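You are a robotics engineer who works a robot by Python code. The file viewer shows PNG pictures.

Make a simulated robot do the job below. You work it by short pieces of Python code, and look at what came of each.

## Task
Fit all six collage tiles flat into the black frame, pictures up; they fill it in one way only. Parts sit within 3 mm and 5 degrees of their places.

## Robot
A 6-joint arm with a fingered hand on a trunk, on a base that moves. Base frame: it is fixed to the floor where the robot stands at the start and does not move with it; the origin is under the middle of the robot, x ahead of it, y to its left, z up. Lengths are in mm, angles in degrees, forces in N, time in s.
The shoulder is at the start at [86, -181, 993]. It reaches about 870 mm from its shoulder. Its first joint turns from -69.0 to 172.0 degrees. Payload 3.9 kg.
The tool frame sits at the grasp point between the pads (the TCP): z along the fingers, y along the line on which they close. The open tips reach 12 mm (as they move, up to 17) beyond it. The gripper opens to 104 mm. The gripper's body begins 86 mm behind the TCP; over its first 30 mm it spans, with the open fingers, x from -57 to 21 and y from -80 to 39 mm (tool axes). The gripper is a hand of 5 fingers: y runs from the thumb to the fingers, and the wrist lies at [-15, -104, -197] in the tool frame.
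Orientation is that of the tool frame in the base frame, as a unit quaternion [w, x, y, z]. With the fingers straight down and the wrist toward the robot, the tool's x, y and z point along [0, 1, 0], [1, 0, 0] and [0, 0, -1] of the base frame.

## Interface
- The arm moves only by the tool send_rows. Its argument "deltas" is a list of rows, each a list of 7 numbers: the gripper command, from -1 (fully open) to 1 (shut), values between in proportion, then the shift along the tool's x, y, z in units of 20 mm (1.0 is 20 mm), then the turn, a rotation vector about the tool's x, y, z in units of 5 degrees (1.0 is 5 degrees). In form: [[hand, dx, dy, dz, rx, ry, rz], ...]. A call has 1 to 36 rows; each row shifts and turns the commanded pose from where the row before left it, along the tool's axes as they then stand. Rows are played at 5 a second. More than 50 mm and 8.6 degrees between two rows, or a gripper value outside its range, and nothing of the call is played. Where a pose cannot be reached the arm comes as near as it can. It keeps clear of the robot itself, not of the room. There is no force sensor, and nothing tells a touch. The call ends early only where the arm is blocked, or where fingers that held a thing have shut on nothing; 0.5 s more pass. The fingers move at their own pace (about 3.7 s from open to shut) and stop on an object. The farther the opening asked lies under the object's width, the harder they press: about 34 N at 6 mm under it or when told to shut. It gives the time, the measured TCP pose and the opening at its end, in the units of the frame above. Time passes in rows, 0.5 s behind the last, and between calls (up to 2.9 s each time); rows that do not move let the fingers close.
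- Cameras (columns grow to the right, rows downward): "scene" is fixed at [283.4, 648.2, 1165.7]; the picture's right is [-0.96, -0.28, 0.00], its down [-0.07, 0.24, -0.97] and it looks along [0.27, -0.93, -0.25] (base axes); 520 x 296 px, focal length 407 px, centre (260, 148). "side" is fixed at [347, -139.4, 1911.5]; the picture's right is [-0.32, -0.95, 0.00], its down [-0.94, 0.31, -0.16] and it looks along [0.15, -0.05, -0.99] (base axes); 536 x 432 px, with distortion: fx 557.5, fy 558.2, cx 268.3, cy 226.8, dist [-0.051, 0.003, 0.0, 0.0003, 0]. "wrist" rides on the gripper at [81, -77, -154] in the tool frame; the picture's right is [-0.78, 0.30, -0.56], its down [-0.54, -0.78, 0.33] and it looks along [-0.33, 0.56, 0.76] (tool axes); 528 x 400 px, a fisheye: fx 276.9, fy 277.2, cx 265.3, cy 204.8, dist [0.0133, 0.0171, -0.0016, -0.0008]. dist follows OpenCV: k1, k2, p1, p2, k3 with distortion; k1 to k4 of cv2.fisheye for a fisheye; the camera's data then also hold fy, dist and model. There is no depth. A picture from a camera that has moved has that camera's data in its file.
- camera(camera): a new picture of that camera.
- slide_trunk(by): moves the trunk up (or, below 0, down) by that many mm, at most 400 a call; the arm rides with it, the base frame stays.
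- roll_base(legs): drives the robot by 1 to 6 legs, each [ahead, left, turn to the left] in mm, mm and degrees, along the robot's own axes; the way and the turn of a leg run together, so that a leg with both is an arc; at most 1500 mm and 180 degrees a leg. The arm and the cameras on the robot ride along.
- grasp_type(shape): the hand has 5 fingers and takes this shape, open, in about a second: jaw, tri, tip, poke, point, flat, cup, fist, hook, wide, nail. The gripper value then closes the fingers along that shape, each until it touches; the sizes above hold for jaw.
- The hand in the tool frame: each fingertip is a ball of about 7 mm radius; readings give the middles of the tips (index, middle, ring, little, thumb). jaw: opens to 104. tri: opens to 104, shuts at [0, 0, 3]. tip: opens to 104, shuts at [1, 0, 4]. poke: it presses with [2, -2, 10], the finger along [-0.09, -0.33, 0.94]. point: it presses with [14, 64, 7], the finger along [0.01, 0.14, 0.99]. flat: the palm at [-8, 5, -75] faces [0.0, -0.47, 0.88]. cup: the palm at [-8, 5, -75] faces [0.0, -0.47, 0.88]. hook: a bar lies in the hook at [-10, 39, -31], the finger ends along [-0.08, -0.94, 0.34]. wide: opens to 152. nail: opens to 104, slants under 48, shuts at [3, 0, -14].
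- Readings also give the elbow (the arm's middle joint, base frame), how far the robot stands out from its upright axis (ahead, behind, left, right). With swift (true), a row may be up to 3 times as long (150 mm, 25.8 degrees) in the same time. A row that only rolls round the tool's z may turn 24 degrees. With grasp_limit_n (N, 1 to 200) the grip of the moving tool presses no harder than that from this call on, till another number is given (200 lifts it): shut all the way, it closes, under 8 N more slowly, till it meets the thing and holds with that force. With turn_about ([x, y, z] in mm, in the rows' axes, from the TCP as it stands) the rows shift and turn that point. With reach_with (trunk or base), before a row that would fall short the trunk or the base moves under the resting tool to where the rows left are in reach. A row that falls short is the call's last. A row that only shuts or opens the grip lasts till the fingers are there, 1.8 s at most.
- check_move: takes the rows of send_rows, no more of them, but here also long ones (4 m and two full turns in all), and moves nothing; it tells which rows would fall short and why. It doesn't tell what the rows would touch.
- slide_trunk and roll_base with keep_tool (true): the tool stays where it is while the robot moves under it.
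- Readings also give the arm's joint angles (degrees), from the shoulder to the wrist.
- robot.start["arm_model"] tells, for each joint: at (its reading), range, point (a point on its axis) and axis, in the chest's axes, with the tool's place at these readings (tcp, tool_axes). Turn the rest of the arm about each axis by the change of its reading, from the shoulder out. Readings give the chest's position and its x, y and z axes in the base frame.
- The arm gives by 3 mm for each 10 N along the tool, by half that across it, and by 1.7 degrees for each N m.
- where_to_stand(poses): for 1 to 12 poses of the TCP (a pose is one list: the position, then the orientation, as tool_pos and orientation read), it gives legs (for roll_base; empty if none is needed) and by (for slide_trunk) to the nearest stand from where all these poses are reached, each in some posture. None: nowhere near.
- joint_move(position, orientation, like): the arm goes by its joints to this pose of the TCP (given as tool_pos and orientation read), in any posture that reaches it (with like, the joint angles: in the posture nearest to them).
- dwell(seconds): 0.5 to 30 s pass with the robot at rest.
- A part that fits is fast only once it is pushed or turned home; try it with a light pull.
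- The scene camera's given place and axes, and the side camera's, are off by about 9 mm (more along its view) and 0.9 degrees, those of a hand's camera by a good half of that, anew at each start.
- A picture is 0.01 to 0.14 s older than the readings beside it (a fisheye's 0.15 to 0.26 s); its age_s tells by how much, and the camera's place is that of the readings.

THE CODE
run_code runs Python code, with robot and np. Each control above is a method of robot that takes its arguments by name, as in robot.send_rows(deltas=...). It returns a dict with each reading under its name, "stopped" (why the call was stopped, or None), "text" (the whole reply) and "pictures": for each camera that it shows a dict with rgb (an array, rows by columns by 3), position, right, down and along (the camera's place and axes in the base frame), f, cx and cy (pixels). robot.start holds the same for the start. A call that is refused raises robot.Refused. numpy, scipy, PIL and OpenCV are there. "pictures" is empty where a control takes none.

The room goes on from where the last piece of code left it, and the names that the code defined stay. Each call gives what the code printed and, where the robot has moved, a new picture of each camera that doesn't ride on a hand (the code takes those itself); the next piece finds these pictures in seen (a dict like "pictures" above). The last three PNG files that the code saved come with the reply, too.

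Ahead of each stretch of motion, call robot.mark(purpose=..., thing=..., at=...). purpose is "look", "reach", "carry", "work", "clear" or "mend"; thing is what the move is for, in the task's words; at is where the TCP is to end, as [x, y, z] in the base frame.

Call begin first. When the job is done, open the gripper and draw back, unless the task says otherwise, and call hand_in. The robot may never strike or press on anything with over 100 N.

Request:
begin()

```text
The code runs in /workdir/runs/start0.
clock: 0.0
tool_pos: [285.9, -401.9, 1111.4]
orientation: [-0.001, 0.707, 0.707, 0.001]
gripper_width: 103.8
shape: jaw
fingertips: [[5.3, 57.5, 2.9], [-10.7, 59.3, 3.5], [-27.5, 58.8, 0.0], [-43.6, 57.1, -19.1], [-0.1, -58.7, 2.4]]
joint angles: [82.3, 109.4, 0.0, 123.3, 121.2, -103.6, 32.1]
elbow: [-0.4, -495.5, 1064.7]
trunk travel left (down, up): [-119.0, 338.0]
robot x, y, heading: [-0.8, 1.9, 0.2]
stands out: [363.0, 284.0, 284.0, 575.0]
chest position: [48.9, -3.6, 1003.4]
chest axes: [[0.9559, 0.0011, -0.2938], [0.0, 1.0, 0.0038], [0.2938, -0.0036, 0.9559]]
at 0 s; pictures: scene, side
```

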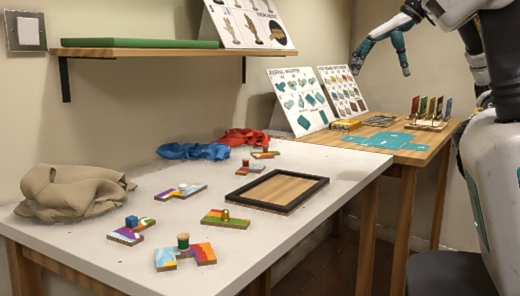

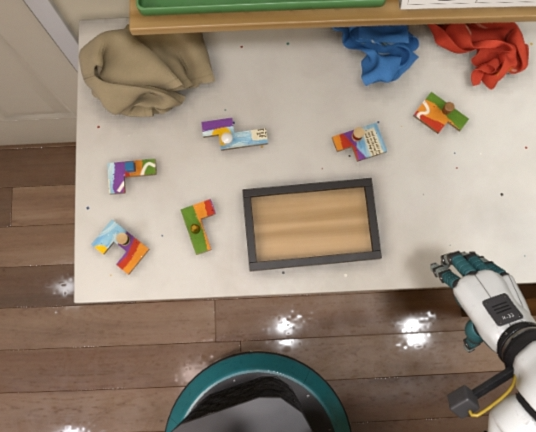

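```python
import numpy as np, cv2
from PIL import Image
st=robot.start
print(st.keys())
for k,v in st.items():
    if k not in('pictures','text'): print(k,v)
for n,p in st['pictures'].items():
    print(n,{k:v for k,v in p.items() if k!='rgb'})
s=st['pictures']['side']['rgb']
Image.fromarray(s).resize((536*3,432*3),Image.LANCZOS).save('side.png')
Image.fromarray(st['pictures']['scene']['rgb']).resize((520*3,296*3),Image.LANCZOS).save('scene.png')
w=robot.camera(camera='wrist')
print(w['text'])
p=w['pictures']['wrist']
print({k:v for k,v in p.items() if k!='rgb'})
Image.fromarray(p['rgb']).resize((528*2,400*2),Image.LANCZOS).save('wrist.png')
```

```text
dict_keys(['stopped', 'text', 'clock', 'tool_pos', 'orientation', 'gripper_width', 'shape', 'fingertips', 'joint angles', 'elbow', 'trunk travel left (down, up)', 'robot x, y, heading', 'stands out', 'chest position', 'chest axes', 'pictures', 'arm_model'])
stopped None
clock 0.0
tool_pos [285.9, -401.9, 1111.4]
orientation [-0.001, 0.707, 0.707, 0.001]
gripper_width 103.8
shape jaw
fingertips [[5.3, 57.5, 2.9], [-10.7, 59.3, 3.5], [-27.5, 58.8, 0.0], [-43.6, 57.1, -19.1], [-0.1, -58.7, 2.4]]
joint angles [82.3, 109.4, 0.0, 123.3, 121.2, -103.6, 32.1]
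elbow [-0.4, -495.5, 1064.7]
trunk travel left (down, up) [-119.0, 338.0]
robot x, y, heading [-0.8, 1.9, 0.2]
stands out [363.0, 284.0, 284.0, 575.0]
chest position [48.9, -3.6, 1003.4]
chest axes [[0.9559, 0.0011, -0.2938], [0.0, 1.0, 0.0038], [0.2938, -0.0036, 0.9559]]
arm_model {'at': [82.3, 109.36, 0.0, 123.34, 121.17, -103.64, 32.1], 'range': [[-66.0, 170.0], [-23.0, 147.0], [0.0, 0.0], [2.0, 144.0], [-164.0, 164.0], [-115.0, 115.0], [-172.0, 172.0]], 'point': [[38.5, -107.8, 1.2], [38.5, -177.5, 1.4], [5.7, -271.1, 6.2], [-66.7, -489.5, 46.8], [-44.4, -462.4, 142.0], [35.0, -407.1, 334.1], [79.6, -407.4, 301.9]], 'axis': [[-0.0011, -1.0, 0.0036], [-0.1329, -0.0034, -0.9911], [0.0, 0.0, 0.0], [-0.9347, 0.3331, 0.1242], [0.2923, 0.5212, 0.8019], [0.3106, -0.8447, 0.4358], [0.8101, -0.0046, -0.5863]], 'slides': [False, False, False, False, False, False, False], 'tcp': [192.9, -393.3, 176.2], 'tool_axes': [[0.0012, 1.0, -0.0063], [0.9558, 0.0007, 0.2941], [0.2941, -0.0063, -0.9558]]}
scene {'position': array([ 283.4,  648.2, 1165.7]), 'right': array([-0.9611, -0.2761,  0.    ]), 'down': array([-0.0688,  0.2395, -0.9685]), 'along': array([ 0.2674, -0.9308, -0.2492]), 'f': 406.6, 'cx': 260.0, 'cy': 148.0, 'age_s': 0.034}
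wrist {'position': array([ 208.9, -319.4, 1266. ]), 'right': array([ 0.2971, -0.7767,  0.5554]), 'down': array([-0.7757, -0.5356, -0.334 ]), 'along': array([ 0.5569, -0.3315, -0.7616]), 'f': 276.9, 'cx': 265.3, 'cy': 204.8, 'fy': 277.2, 'dist': array([ 0.0133,  0.0171, -0.0016, -0.0008]), 'model': 'fisheye', 'age_s': 0.252}
side {'position': array([ 347. , -139.4, 1911.5]), 'right': array([-0.3166, -0.9485,  0.    ]), 'down': array([-0.9363,  0.3126, -0.1601]), 'along': array([ 0.1518, -0.0507, -0.9871]), 'f': 557.5, 'cx': 268.3, 'cy': 226.8, 'fy': 558.2, 'dist': array([-0.051 ,  0.003 ,  0.    ,  0.0003,  0.    ]), 'model': 'radial', 'age_s': 0.024}
taken
{'position': array([ 208.9, -319.4, 1266. ]), 'right': array([ 0.2971, -0.7767,  0.5554]), 'down': array([-0.7757, -0.5356, -0.334 ]), 'along': array([ 0.5569, -0.3315, -0.7616]), 'f': 276.9, 'cx': 265.3, 'cy': 204.8, 'fy': 277.2, 'dist': array([ 0.0133,  0.0171, -0.0016, -0.0008]), 'model': 'fisheye', 'age_s': 0.252}
at 0 s; pictures: side.png, scene.png, wrist.png
```

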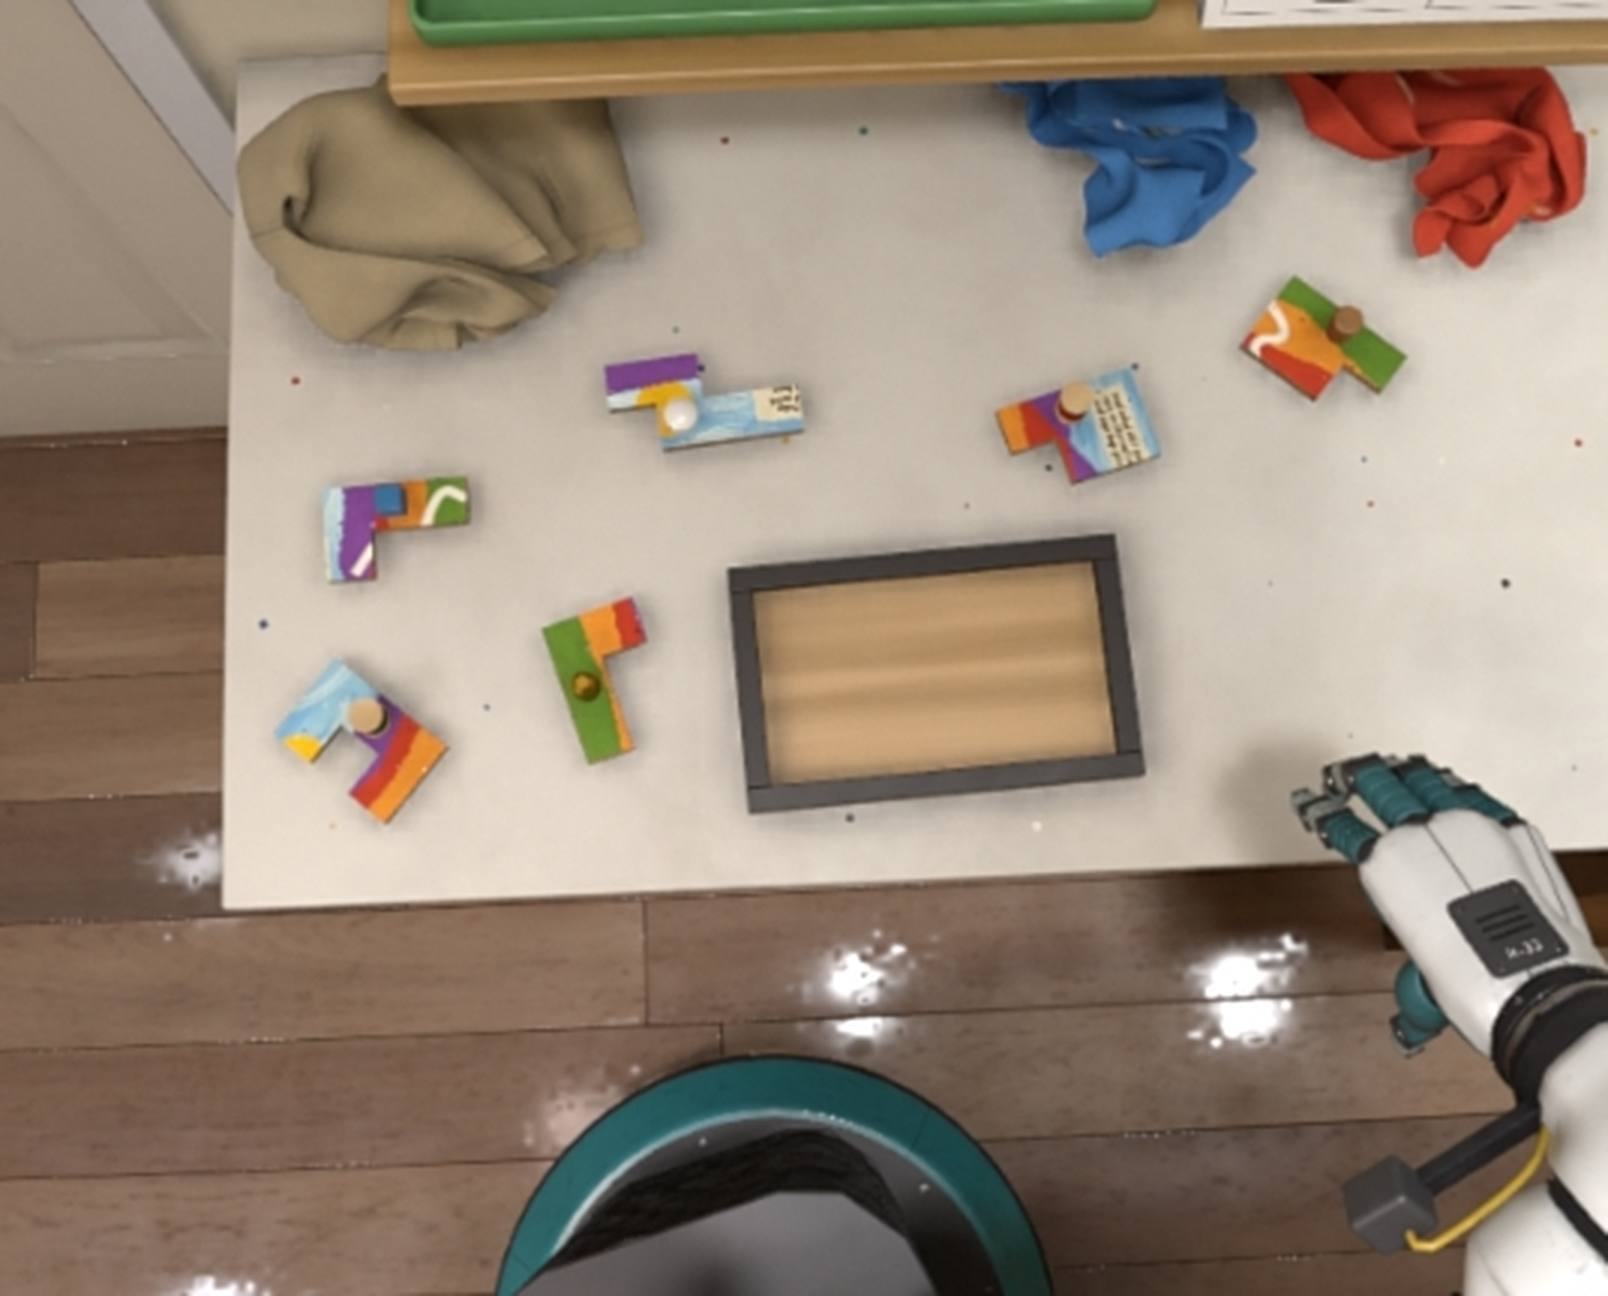

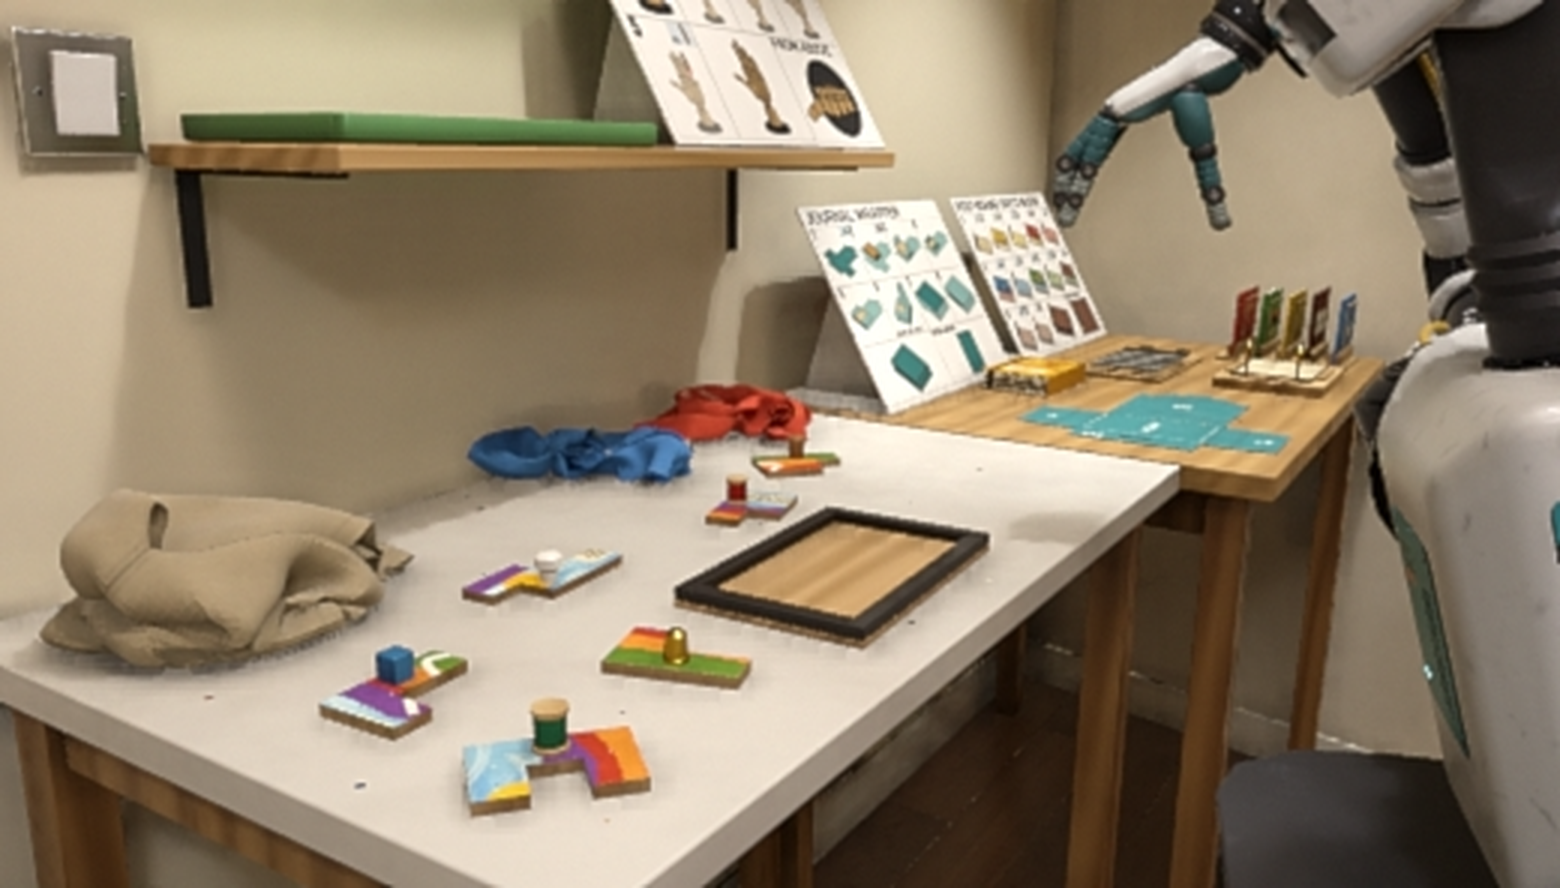

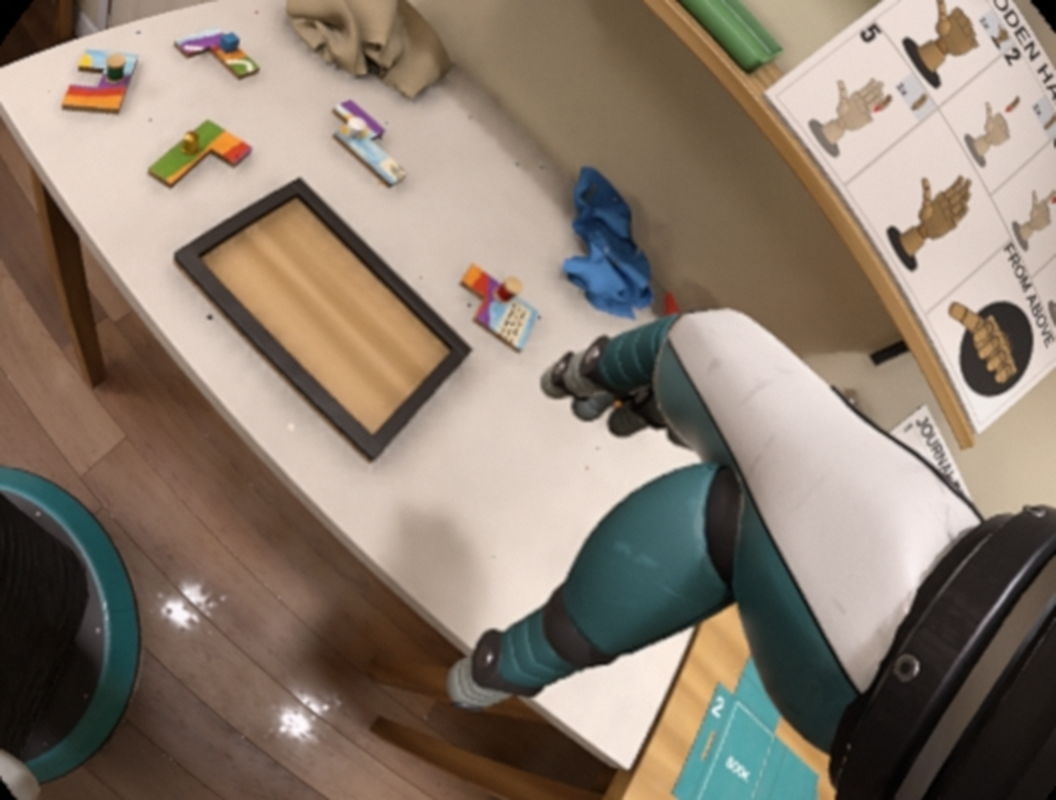

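```python
from scipy.spatial.transform import Rotation as Rot
from scipy.optimize import least_squares
class Cam:
    def __init__(s,p):
        s.pos=np.array(p['position'],float)
        R=np.array([p['right'],p['down'],p['along']],float).T
        U,_,Vt=np.linalg.svd(R); s.R=U@Vt
        s.K=np.array([[p['f'],0,p['cx']],[0,p.get('fy',p['f']),p['cy']],[0,0,1.]])
        s.model=p.get('model','pin'); s.dist=np.array(p.get('dist',np.zeros(5)),float)
        s.img=p['rgb']
    def copy(s):
        import copy; return copy.copy(s)
    def proj(s,P):
        P=np.atleast_2d(np.array(P,float)); X=(P-s.pos)@s.R
        if s.model=='fisheye':
            r=np.hypot(X[:,0],X[:,1]); th=np.arctan2(r,X[:,2]); k=s.dist
            td=th*(1+k[0]*th**2+k[1]*th**4+k[2]*th**6+k[3]*th**8)
            x=X[:,0]/np.maximum(r,1e-9)*td; y=X[:,1]/np.maximum(r,1e-9)*td
        else:
            a=X[:,0]/X[:,2]; b=X[:,1]/X[:,2]; r2=a*a+b*b; k1,k2,p1,p2,k3=s.dist
            f=1+k1*r2+k2*r2**2+k3*r2**3
            x=a*f+2*p1*a*b+p2*(r2+2*a*a); y=b*f+p1*(r2+2*b*b)+2*p2*a*b
        return np.c_[s.K[0,0]*x+s.K[0,2],s.K[1,1]*y+s.K[1,2]]
    def ray(s,uv):
        uv=np.atleast_2d(np.array(uv,float)).reshape(-1,1,2)
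        if s.model=='fisheye': n=cv2.fisheye.undistortPoints(uv,s.K,s.dist).reshape(-1,2)
        else: n=cv2.undistortPoints(uv,s.K,s.dist).reshape(-1,2)
        d=np.c_[n,np.ones(len(n))]@s.R.T
        return d/np.linalg.norm(d,axis=1,keepdims=True)
    def onz(s,uv,z):
        d=s.ray(uv); t=(z-s.pos[2])/d[:,2]
        return s.pos+d*t[:,None]
def tri(obs):
    A=np.zeros((3,3));b=np.zeros(3)
    for c,uv in obs:
        d=c.ray(uv)[0];M=np.eye(3)-np.outer(d,d);A+=M;b+=M@c.pos
    P=np.linalg.solve(A,b)
    return P,[np.round(c.proj(P)[0]-uv,1) for c,uv in obs]
def grab(name,n=8):
    ps=[robot.camera(camera=name)['pictures'][name] for i in range(n)]
    c=Cam(ps[-1]); c.img=np.mean([p['rgb'].astype(np.float32) for p in ps],0)
    c.sd=np.std([p['rgb'].astype(np.float32) for p in ps],0).mean()
    return c
def crop(c,x0,y0,x1,y1,sc,fn=None,grid=10):
    im=np.clip(c.img,0,255).astype(np.float32)
    W,H=int((x1-x0)*sc),int((y1-y0)*sc)
    M=np.array([[1/sc,0,x0],[0,1/sc,y0]])
    o=cv2.warpAffine(im,M,(W,H),flags=cv2.INTER_CUBIC|cv2.WARP_INVERSE_MAP)
    o=np.ascontiguousarray(np.clip(o,0,255).astype(np.uint8))
    if grid:
        for x in range(int(np.ceil(x0/grid))*grid,int(x1),grid):
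            cv2.line(o,(int((x-x0)*sc),0),(int((x-x0)*sc),8),(255,0,0),1);cv2.putText(o,str(x),(int((x-x0)*sc)-12,20),0,0.4,(255,0,0),1)
        for y in range(int(np.ceil(y0/grid))*grid,int(y1),grid):
            cv2.line(o,(0,int((y-y0)*sc)),(8,int((y-y0)*sc)),(255,0,0),1);cv2.putText(o,str(y),(10,int((y-y0)*sc)+4),0,0.4,(255,0,0),1)
    if fn: Image.fromarray(o).save(fn)
    return o
S0=grab('side');C0=grab('scene');W0=grab('wrist')
print(S0.sd,C0.sd,W0.sd)
r=robot.camera(camera='side');print(r.keys())
crop(S0,80,100,280,290,7,'a.png')
crop(S0,230,80,480,280,6,'b.png')
crop(C0,90,135,340,280,6,'c.png')
```

```text
0.7203446 0.6936497 6.615034
dict_keys(['stopped', 'text', 'taken', 'pictures'])
at 0 s; pictures: a.png, b.png, c.png
```

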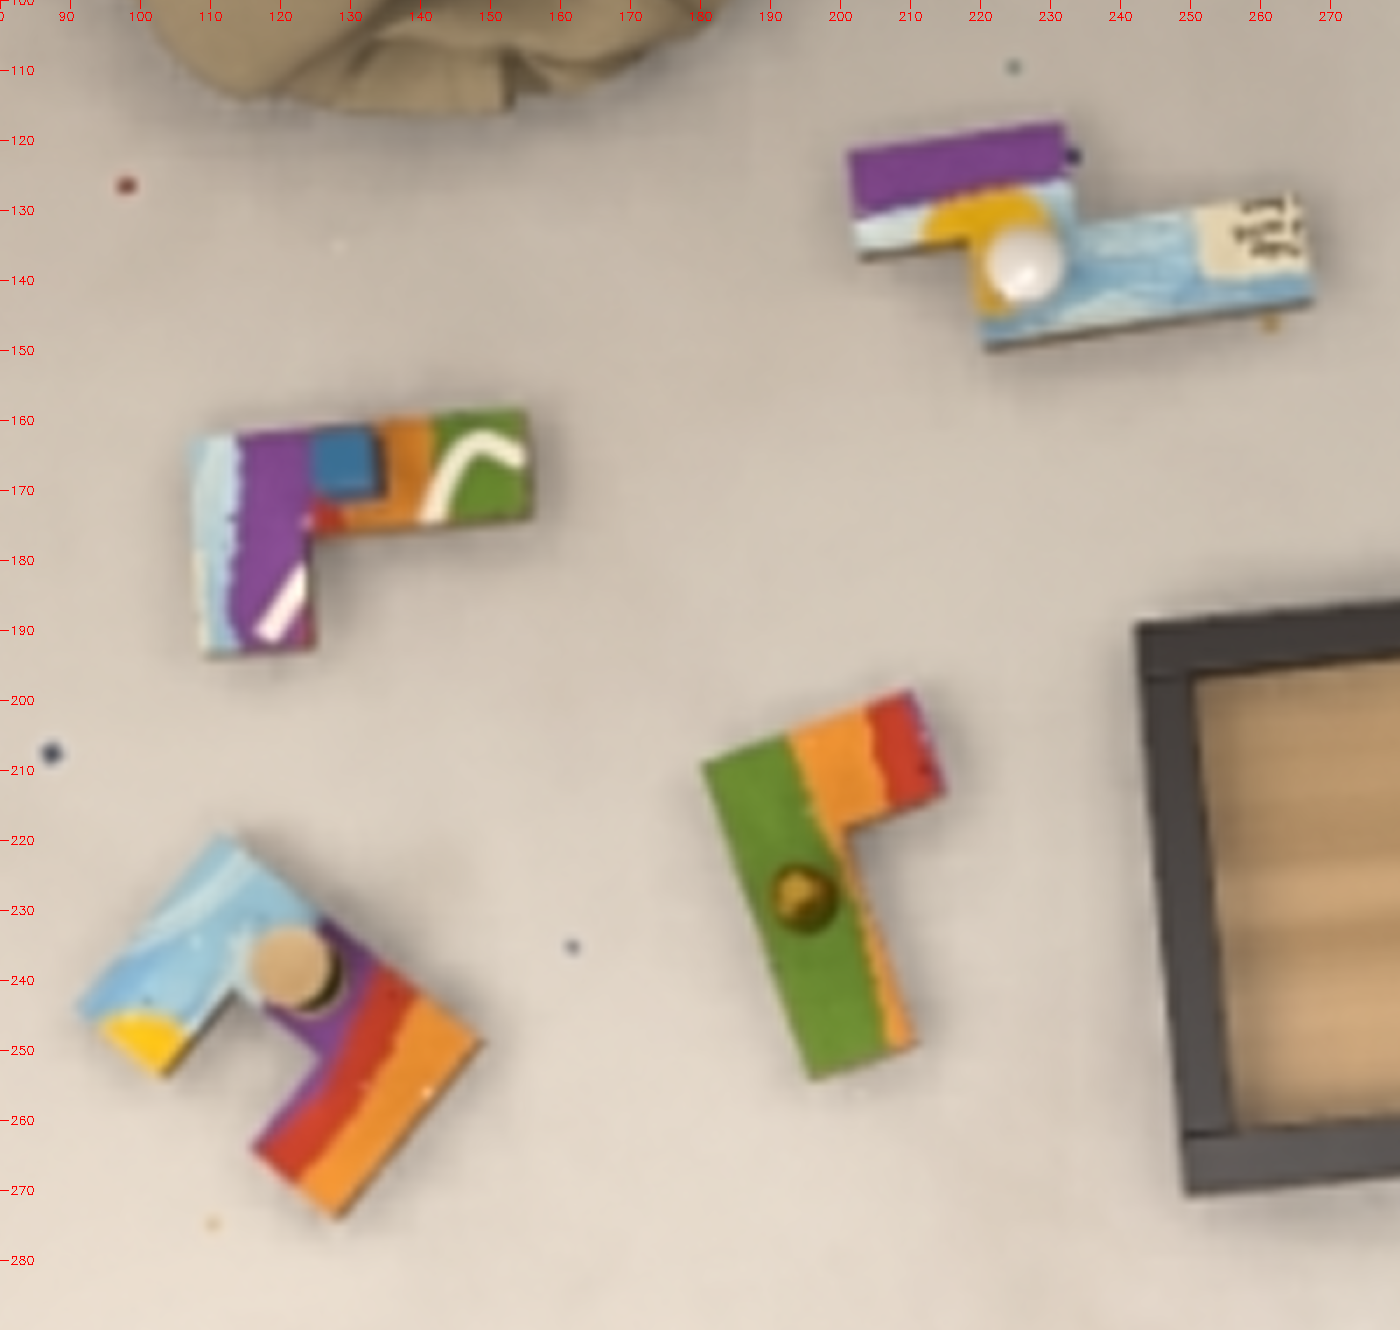

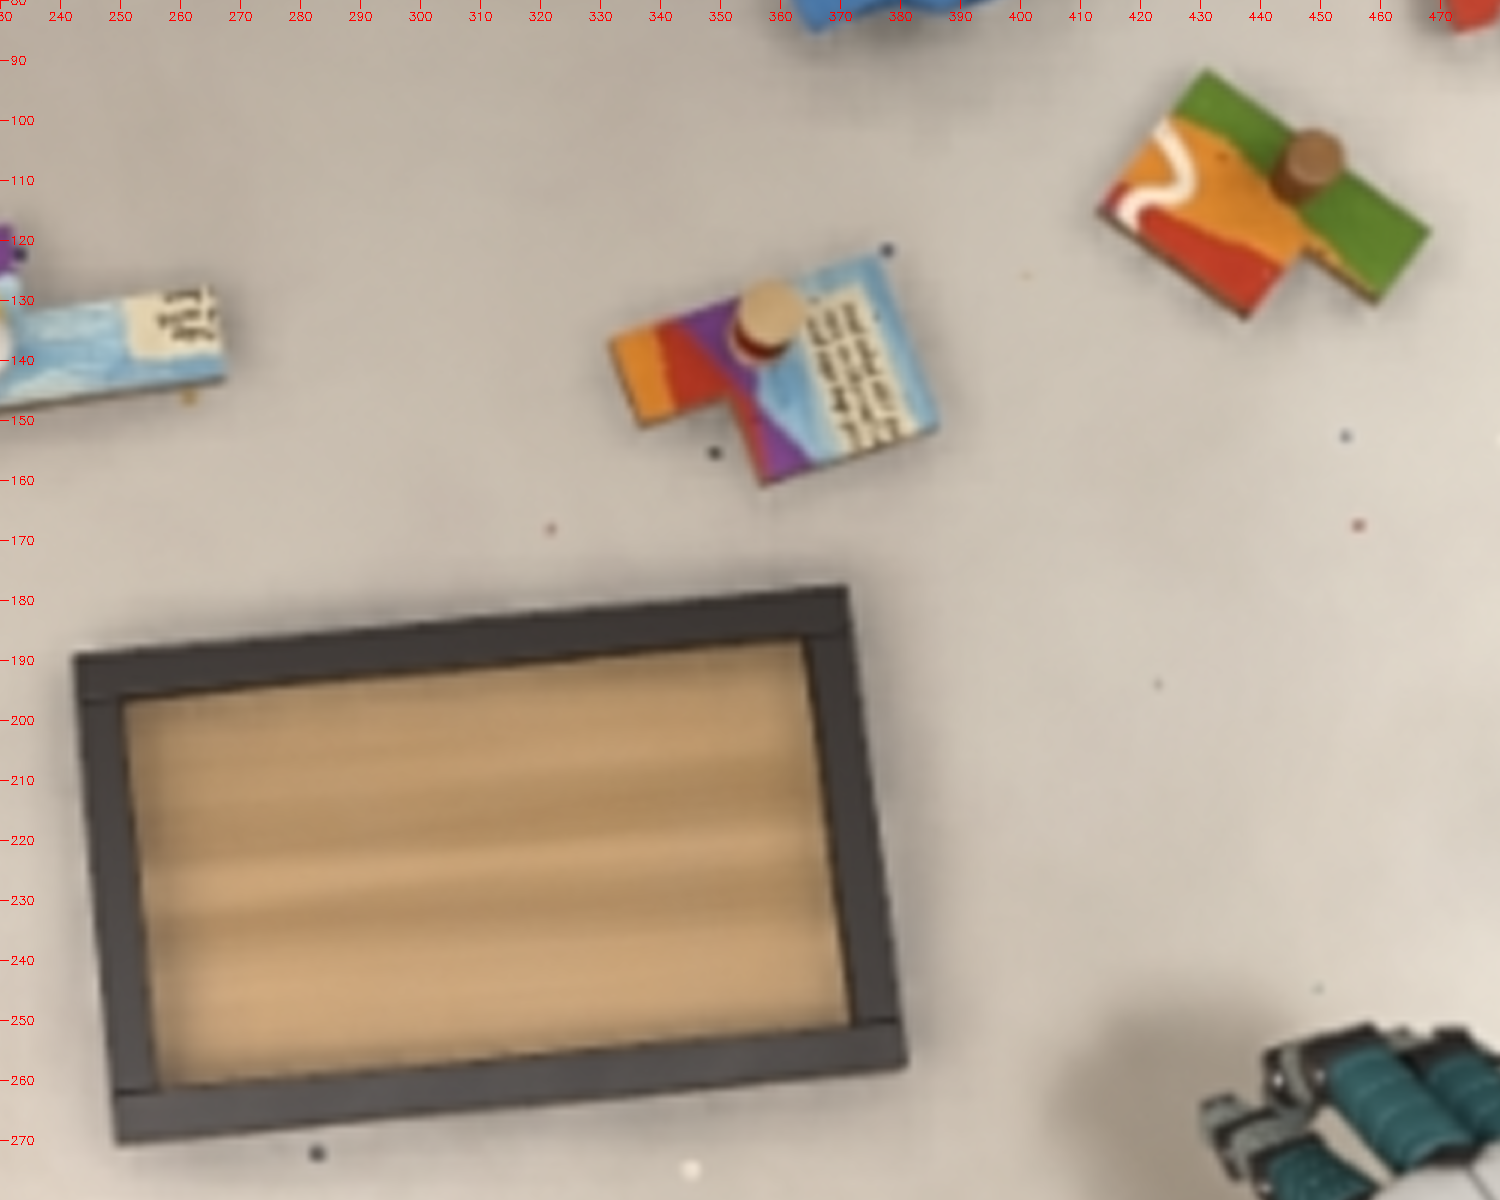

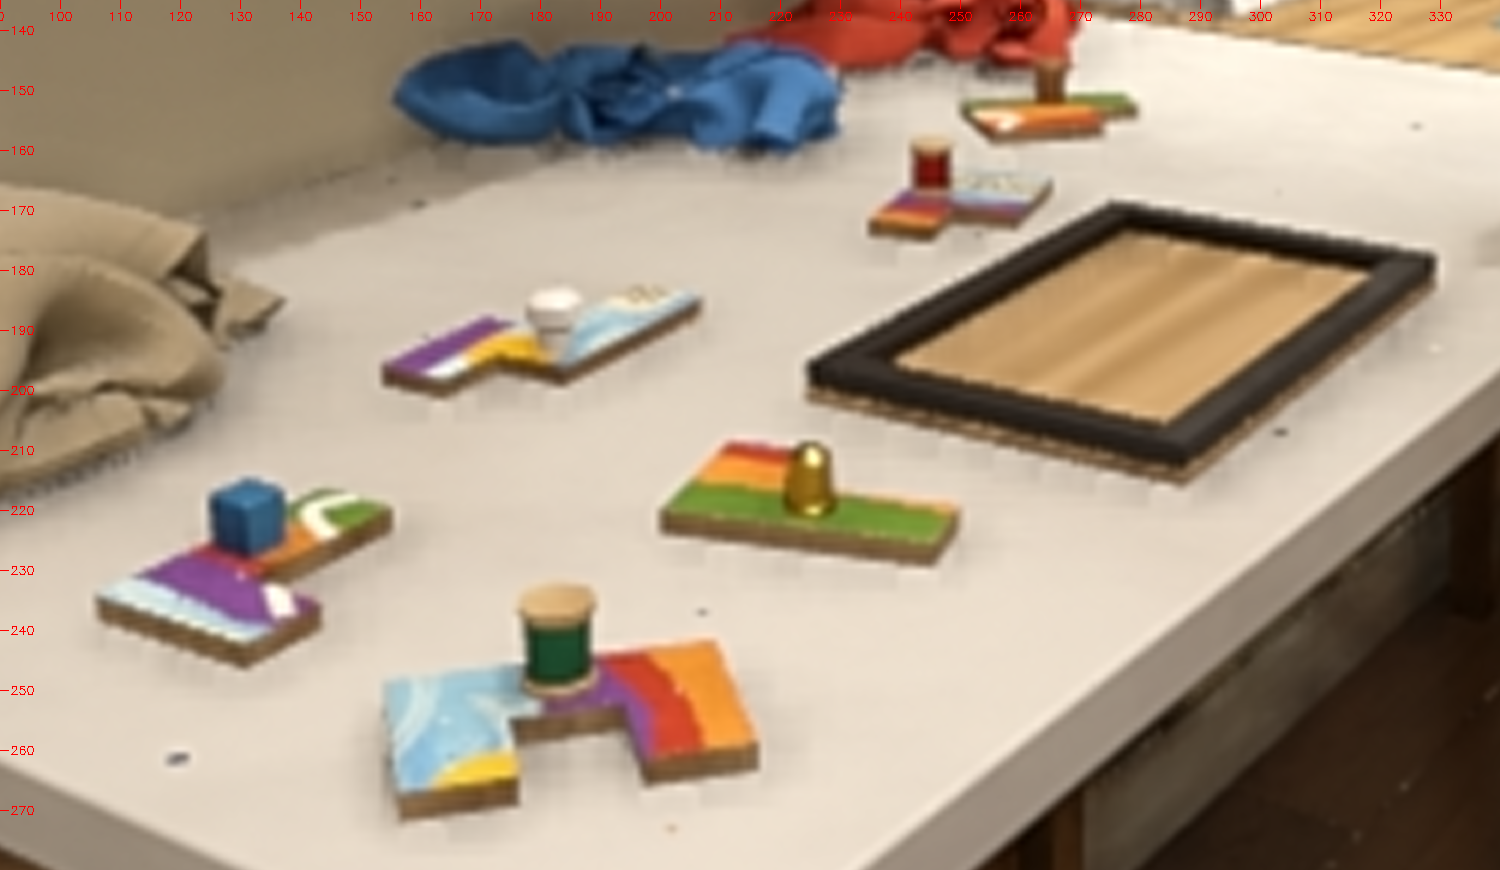

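```python
crop(W0,20,0,220,130,7,'a.png')
crop(W0,80,80,290,240,7,'b.png')
def pa(x,y): return np.array([80+x/7,100+y/7])
def pb(x,y): return np.array([230+x/6,80+y/6])
def pc(x,y): return np.array([90+x/6,135+y/6])
print(tri([(S0,pb(317,1153)),(C0,pc(1280,431))]))
print(tri([(S0,pa(572,947)),(C0,pc(702,611))]))
print(tri([(S0,pa(51,753)),(C0,pc(177,758))]))
print(tri([(S0,pa(213,1223)),(C0,pc(671,828))]))
print(tri([(S0,pb(74,655)),(C0,pc(808,362))]))
print(tri([(S0,pb(116,1144)),(C0,pc(1186,444))]))
print(tri([(S0,pb(847,584)),(C0,pc(1115,201))]))
print(tri([(S0,pb(908,1066)),(C0,pc(1436,256))]))
```

```text
(array([ 422.82267936, -194.19343555,  811.36901424]), [array([-0.4, -0.7]), array([0.7, 0.1])])
(array([567.52095954,  11.19151504, 817.21904263]), [array([-0.4, -0.5]), array([0.7, 0.1])])
(array([667.9031075 , 137.1214967 , 820.43201001]), [array([-0.4, -0.4]), array([0.7, 0.2])])
(array([524.69698169, 129.90225183, 818.9778463 ]), [array([-0.5, -0.8]), array([1.2, 0.2])])
(array([ 602.15907787, -169.87644581,  828.79265786]), [array([-0.1, -0.2]), array([0.2, 0. ])])
(array([ 445.25937781, -132.40897735,  828.63698389]), [array([-0.5, -0.9]), array([0.9, 0.1])])
(array([ 544.5811645 , -423.62276835,  822.04622919]), [array([-0., -0.]), array([0., 0.])])
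(array([ 387.75363531, -386.76804222,  821.05549499]), [array([-0.4, -0.8]), array([0.7, 0. ])])
at 0 s; pictures: a.png, b.png
```

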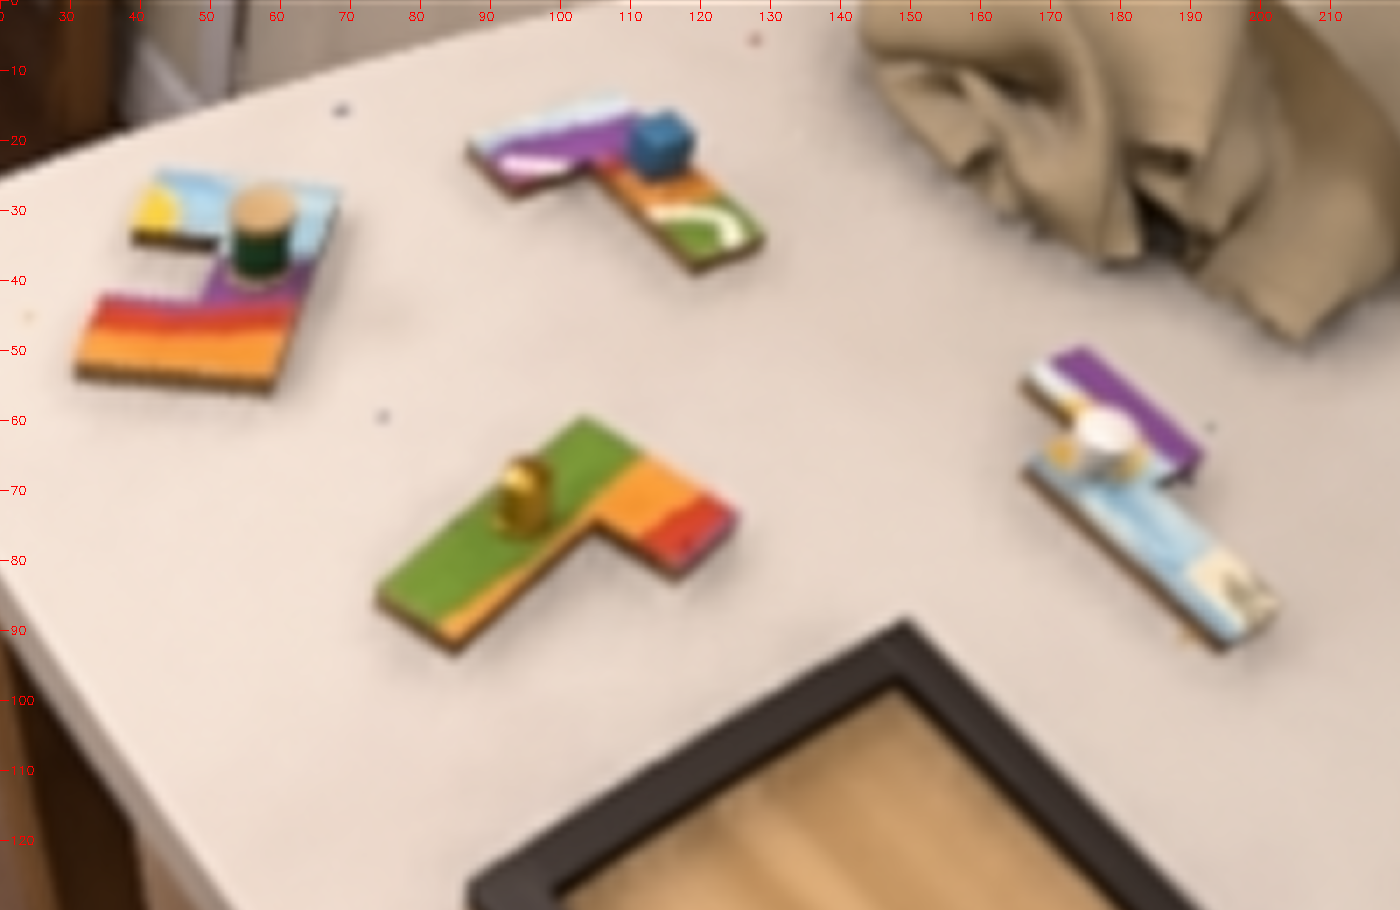

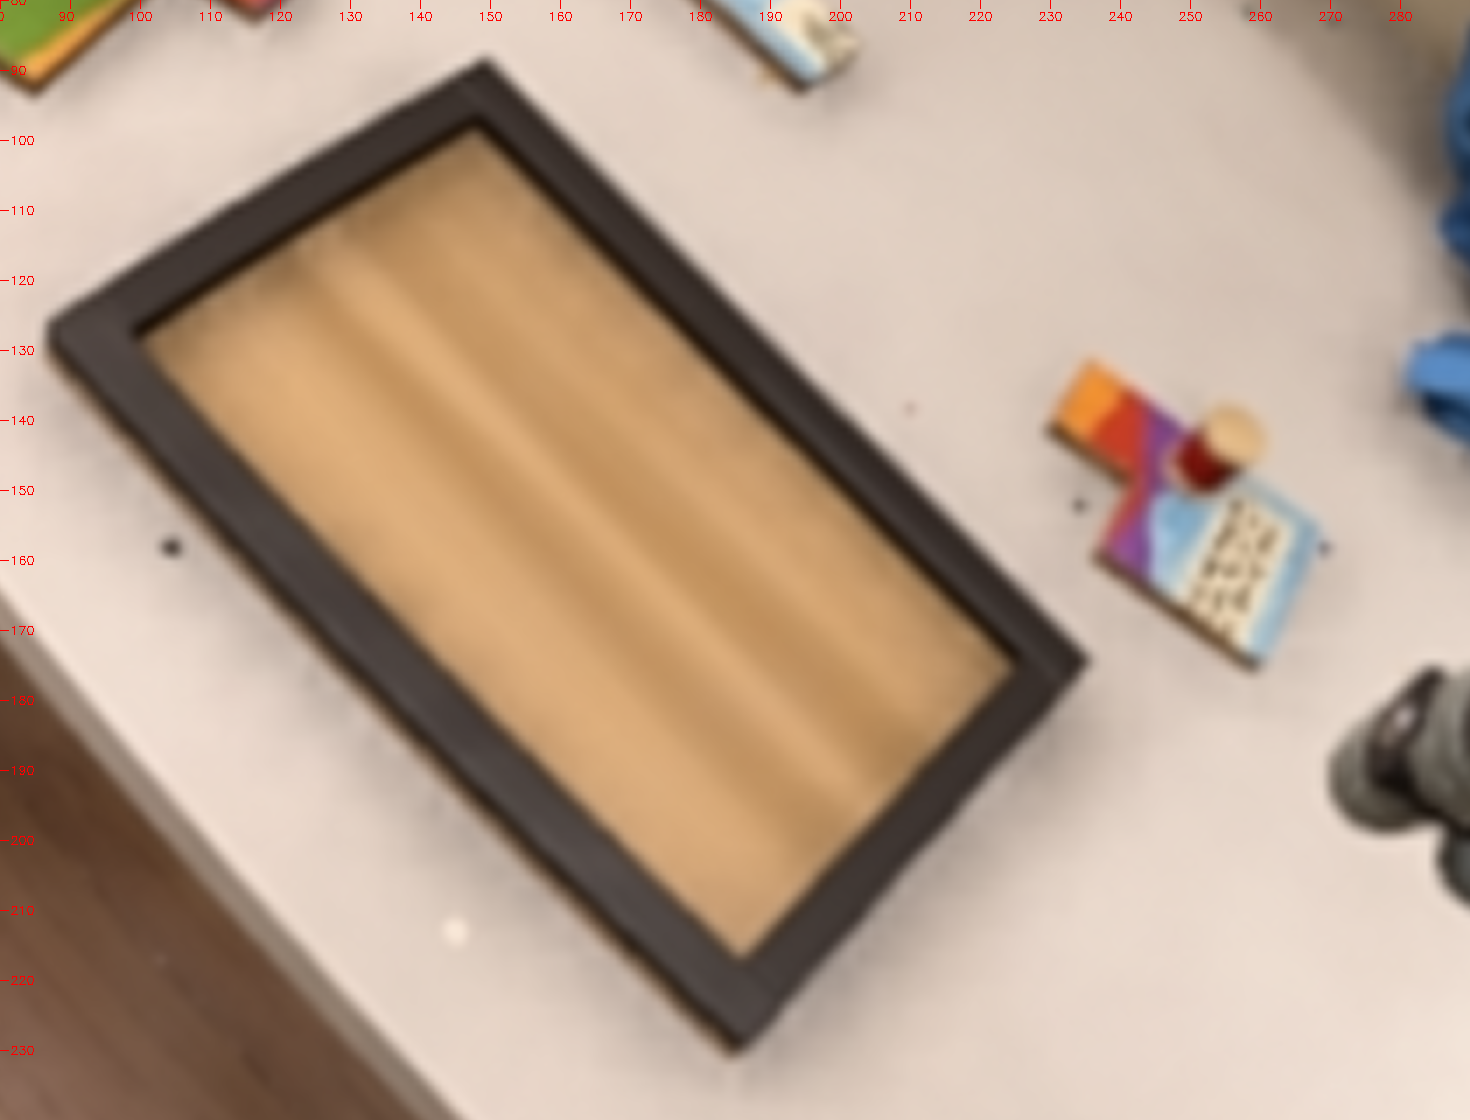

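```python
def wa(x,y): return np.array([20+x/7,0+y/7])
def wb(x,y): return np.array([80+x/7,80+y/7])
def dotc(c,uv,r=4):
    uv=np.array(uv,float)
    for it in range(3):
        x,y=np.round(uv).astype(int)
        if x-r<0 or y-r<0 or x+r>=c.img.shape[1] or y+r>=c.img.shape[0]: return None,0
        p=c.img[y-r:y+r+1,x-r:x+r+1].astype(float)
        yy,xx=np.mgrid[-r:r+1,-r:r+1]
        ring=np.hypot(xx,yy)>r-1.0
        bg=np.median(p[ring],0)
        d=np.abs((p-bg)@np.array([.3,.59,.11]))*(~ring)
        w=np.clip(d-0.25*d.max(),0,None)
        uv=np.array([x+(w*xx).sum()/w.sum(),y+(w*yy).sum()/w.sum()])
    return uv,d.max()
dots={
 'd1':dict(S=pb(317,1153),C=pc(1280,431),W=wb(171,547)),
 'd2':dict(S=pa(572,947),C=pc(702,611),W=wa(383,417)),
 'd3':dict(S=pa(51,753),C=pc(177,758),W=wa(341,110)),
 'd4':dict(S=pa(213,1223),C=pc(671,828),W=wa(28,316)),
 'd5':dict(S=pa(126,186),W=wa(755,40),C=np.array([208/3,697/3])),
 'd6':dict(S=pb(691,1169),W=wb(455,931),C=pc(1436,347)),
 'd7':dict(S=pb(551,529),W=wb(910,408)),
 'd8':dict(S=pb(714,453),W=wb(1079,505)),
 'd9':dict(S=pa(1014,67),W=wa(1210,427)),
 'd10':dict(S=pb(1358,525),W=np.array([587/2,467/2])),
 'd11':dict(S=pb(1345,436),W=np.array([598/2,450/2])),
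 'd12':dict(S=np.array([1505/3,583/3]),C=pc(1416,126)),
 'd13':dict(S=np.array([863/3,131/3]),C=pc(419,204)),
}
cams0=dict(S=S0,C=C0,W=W0)
for k,o in dots.items():
    for n in o:
        o[n],a=dotc(cams0[n],o[n],3)
    print(k,{n:np.round(cams0[n].onz(o[n],815)[0][:2]) for n in o},np.round(tri([(cams0[n],o[n]) for n in o])[0],1))
crop(S0,420,235,536,432,6,'a.png')
crop(C0,340,0,450,90,10,'b.png')
crop(W0,200,140,400,380,5,'c.png')
```

```text
d1 {'S': array([ 421., -194.]), 'C': array([ 423., -185.]), 'W': array([ 425., -200.])} [ 424.3 -196.6  810.3]
d2 {'S': array([567.,  11.]), 'C': array([571.,   8.]), 'W': array([568.,   4.])} [568.9   8.4 813.9]
d3 {'S': array([668., 138.]), 'C': array([675., 129.]), 'W': array([667., 130.])} [669.2 134.6 816. ]
d4 {'S': array([524., 130.]), 'C': array([530., 124.]), 'W': array([524., 122.])} [525.9 127.3 814.9]
d5 {'S': array([826.,  72.]), 'W': array([822.,  64.]), 'C': array([833.,  61.])} [825.7  68.5 816.1]
d6 {'S': array([ 377., -309.]), 'W': array([ 382., -315.]), 'C': array([ 380., -289.])} [ 381.3 -312.1  807.1]
d7 {'S': array([ 595., -337.]), 'W': array([ 599., -341.])} [ 595.3 -338.7  818.6]
d8 {'S': array([ 603., -399.]), 'W': array([ 608., -402.])} [ 601.9 -399.2  821.3]
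d9 {'S': array([ 777., -188.]), 'W': array([ 777., -191.])} [ 778.1 -189.4  813.7]
d10 {'S': array([ 510., -598.]), 'W': array([ 517., -603.])} [ 508.  -593.8  828.2]
d11 {'S': array([ 541., -606.]), 'W': array([ 548., -609.])} [ 538.6 -601.   827.2]
d12 {'S': array([ 430., -666.]), 'C': array([ 427., -621.])} [ 432.  -672.4  800.8]
d13 {'S': array([ 876., -359.]), 'C': array([ 870., -348.])} [ 877.5 -359.6  810.9]
at 0 s; pictures: a.png, b.png, c.png
```

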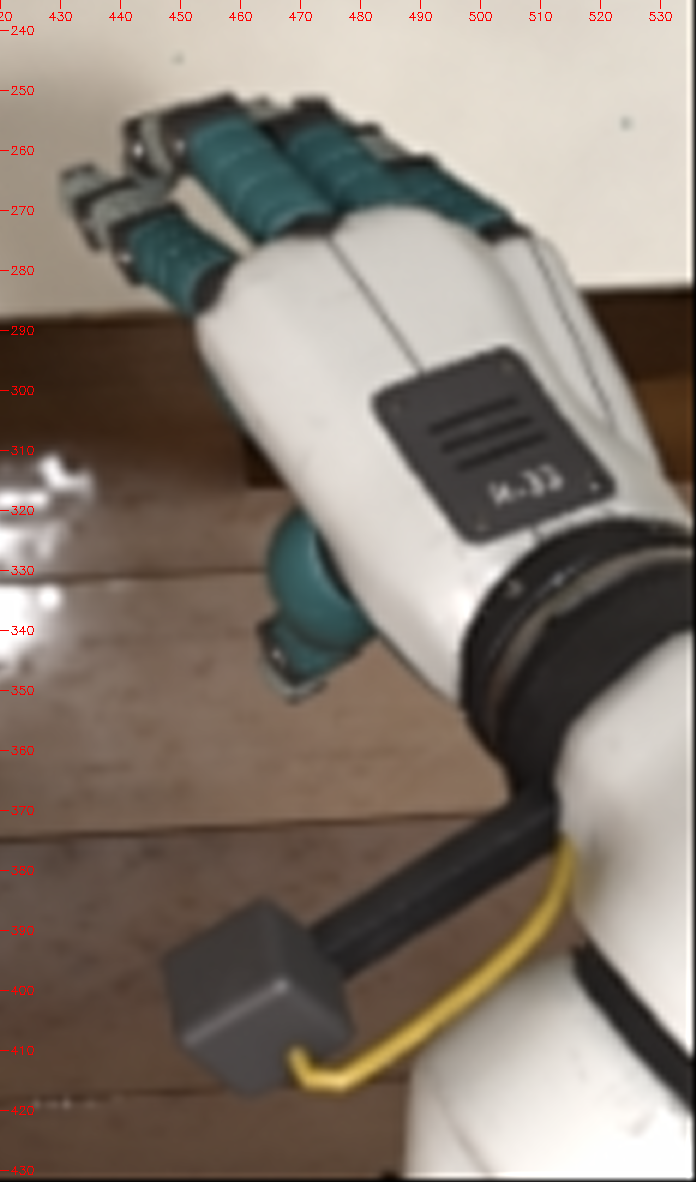

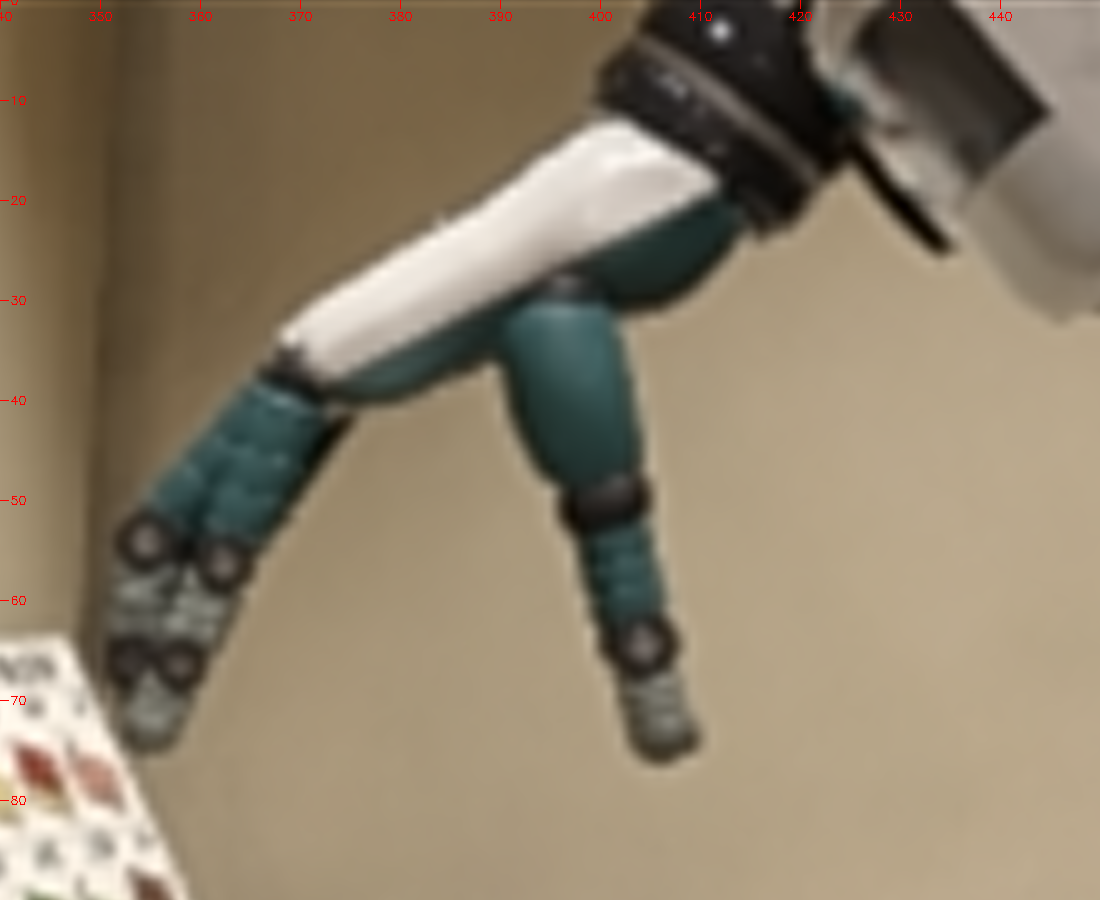

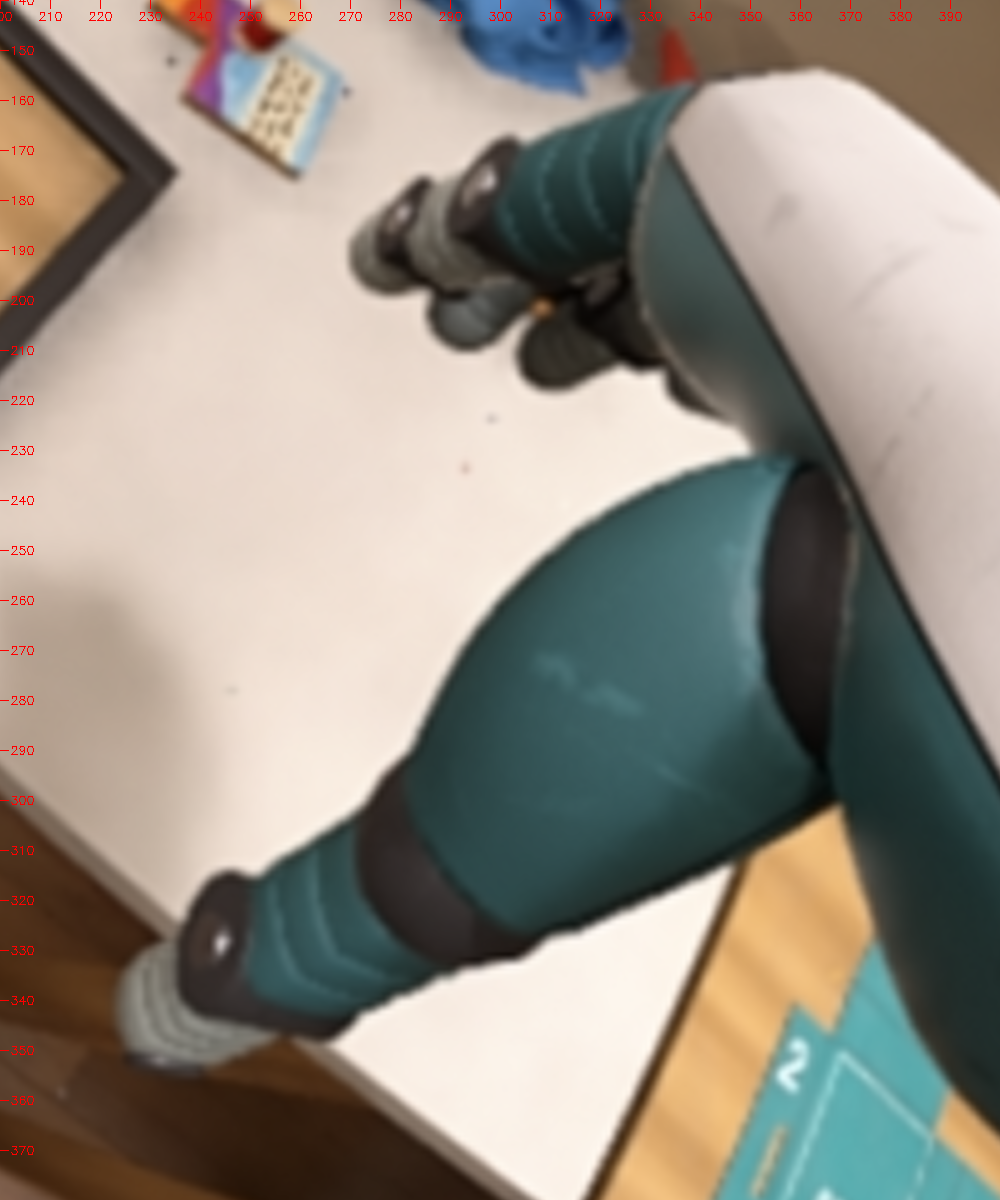

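```python
from matplotlib.path import Path as _P
```

```text
Traceback (most recent call last):
  File "code5", line 2, in <module>
    from matplotlib.path import Path as _P
ModuleNotFoundError: No module named 'matplotlib'
at 0 s; pictures: none, as the robot has not moved
```

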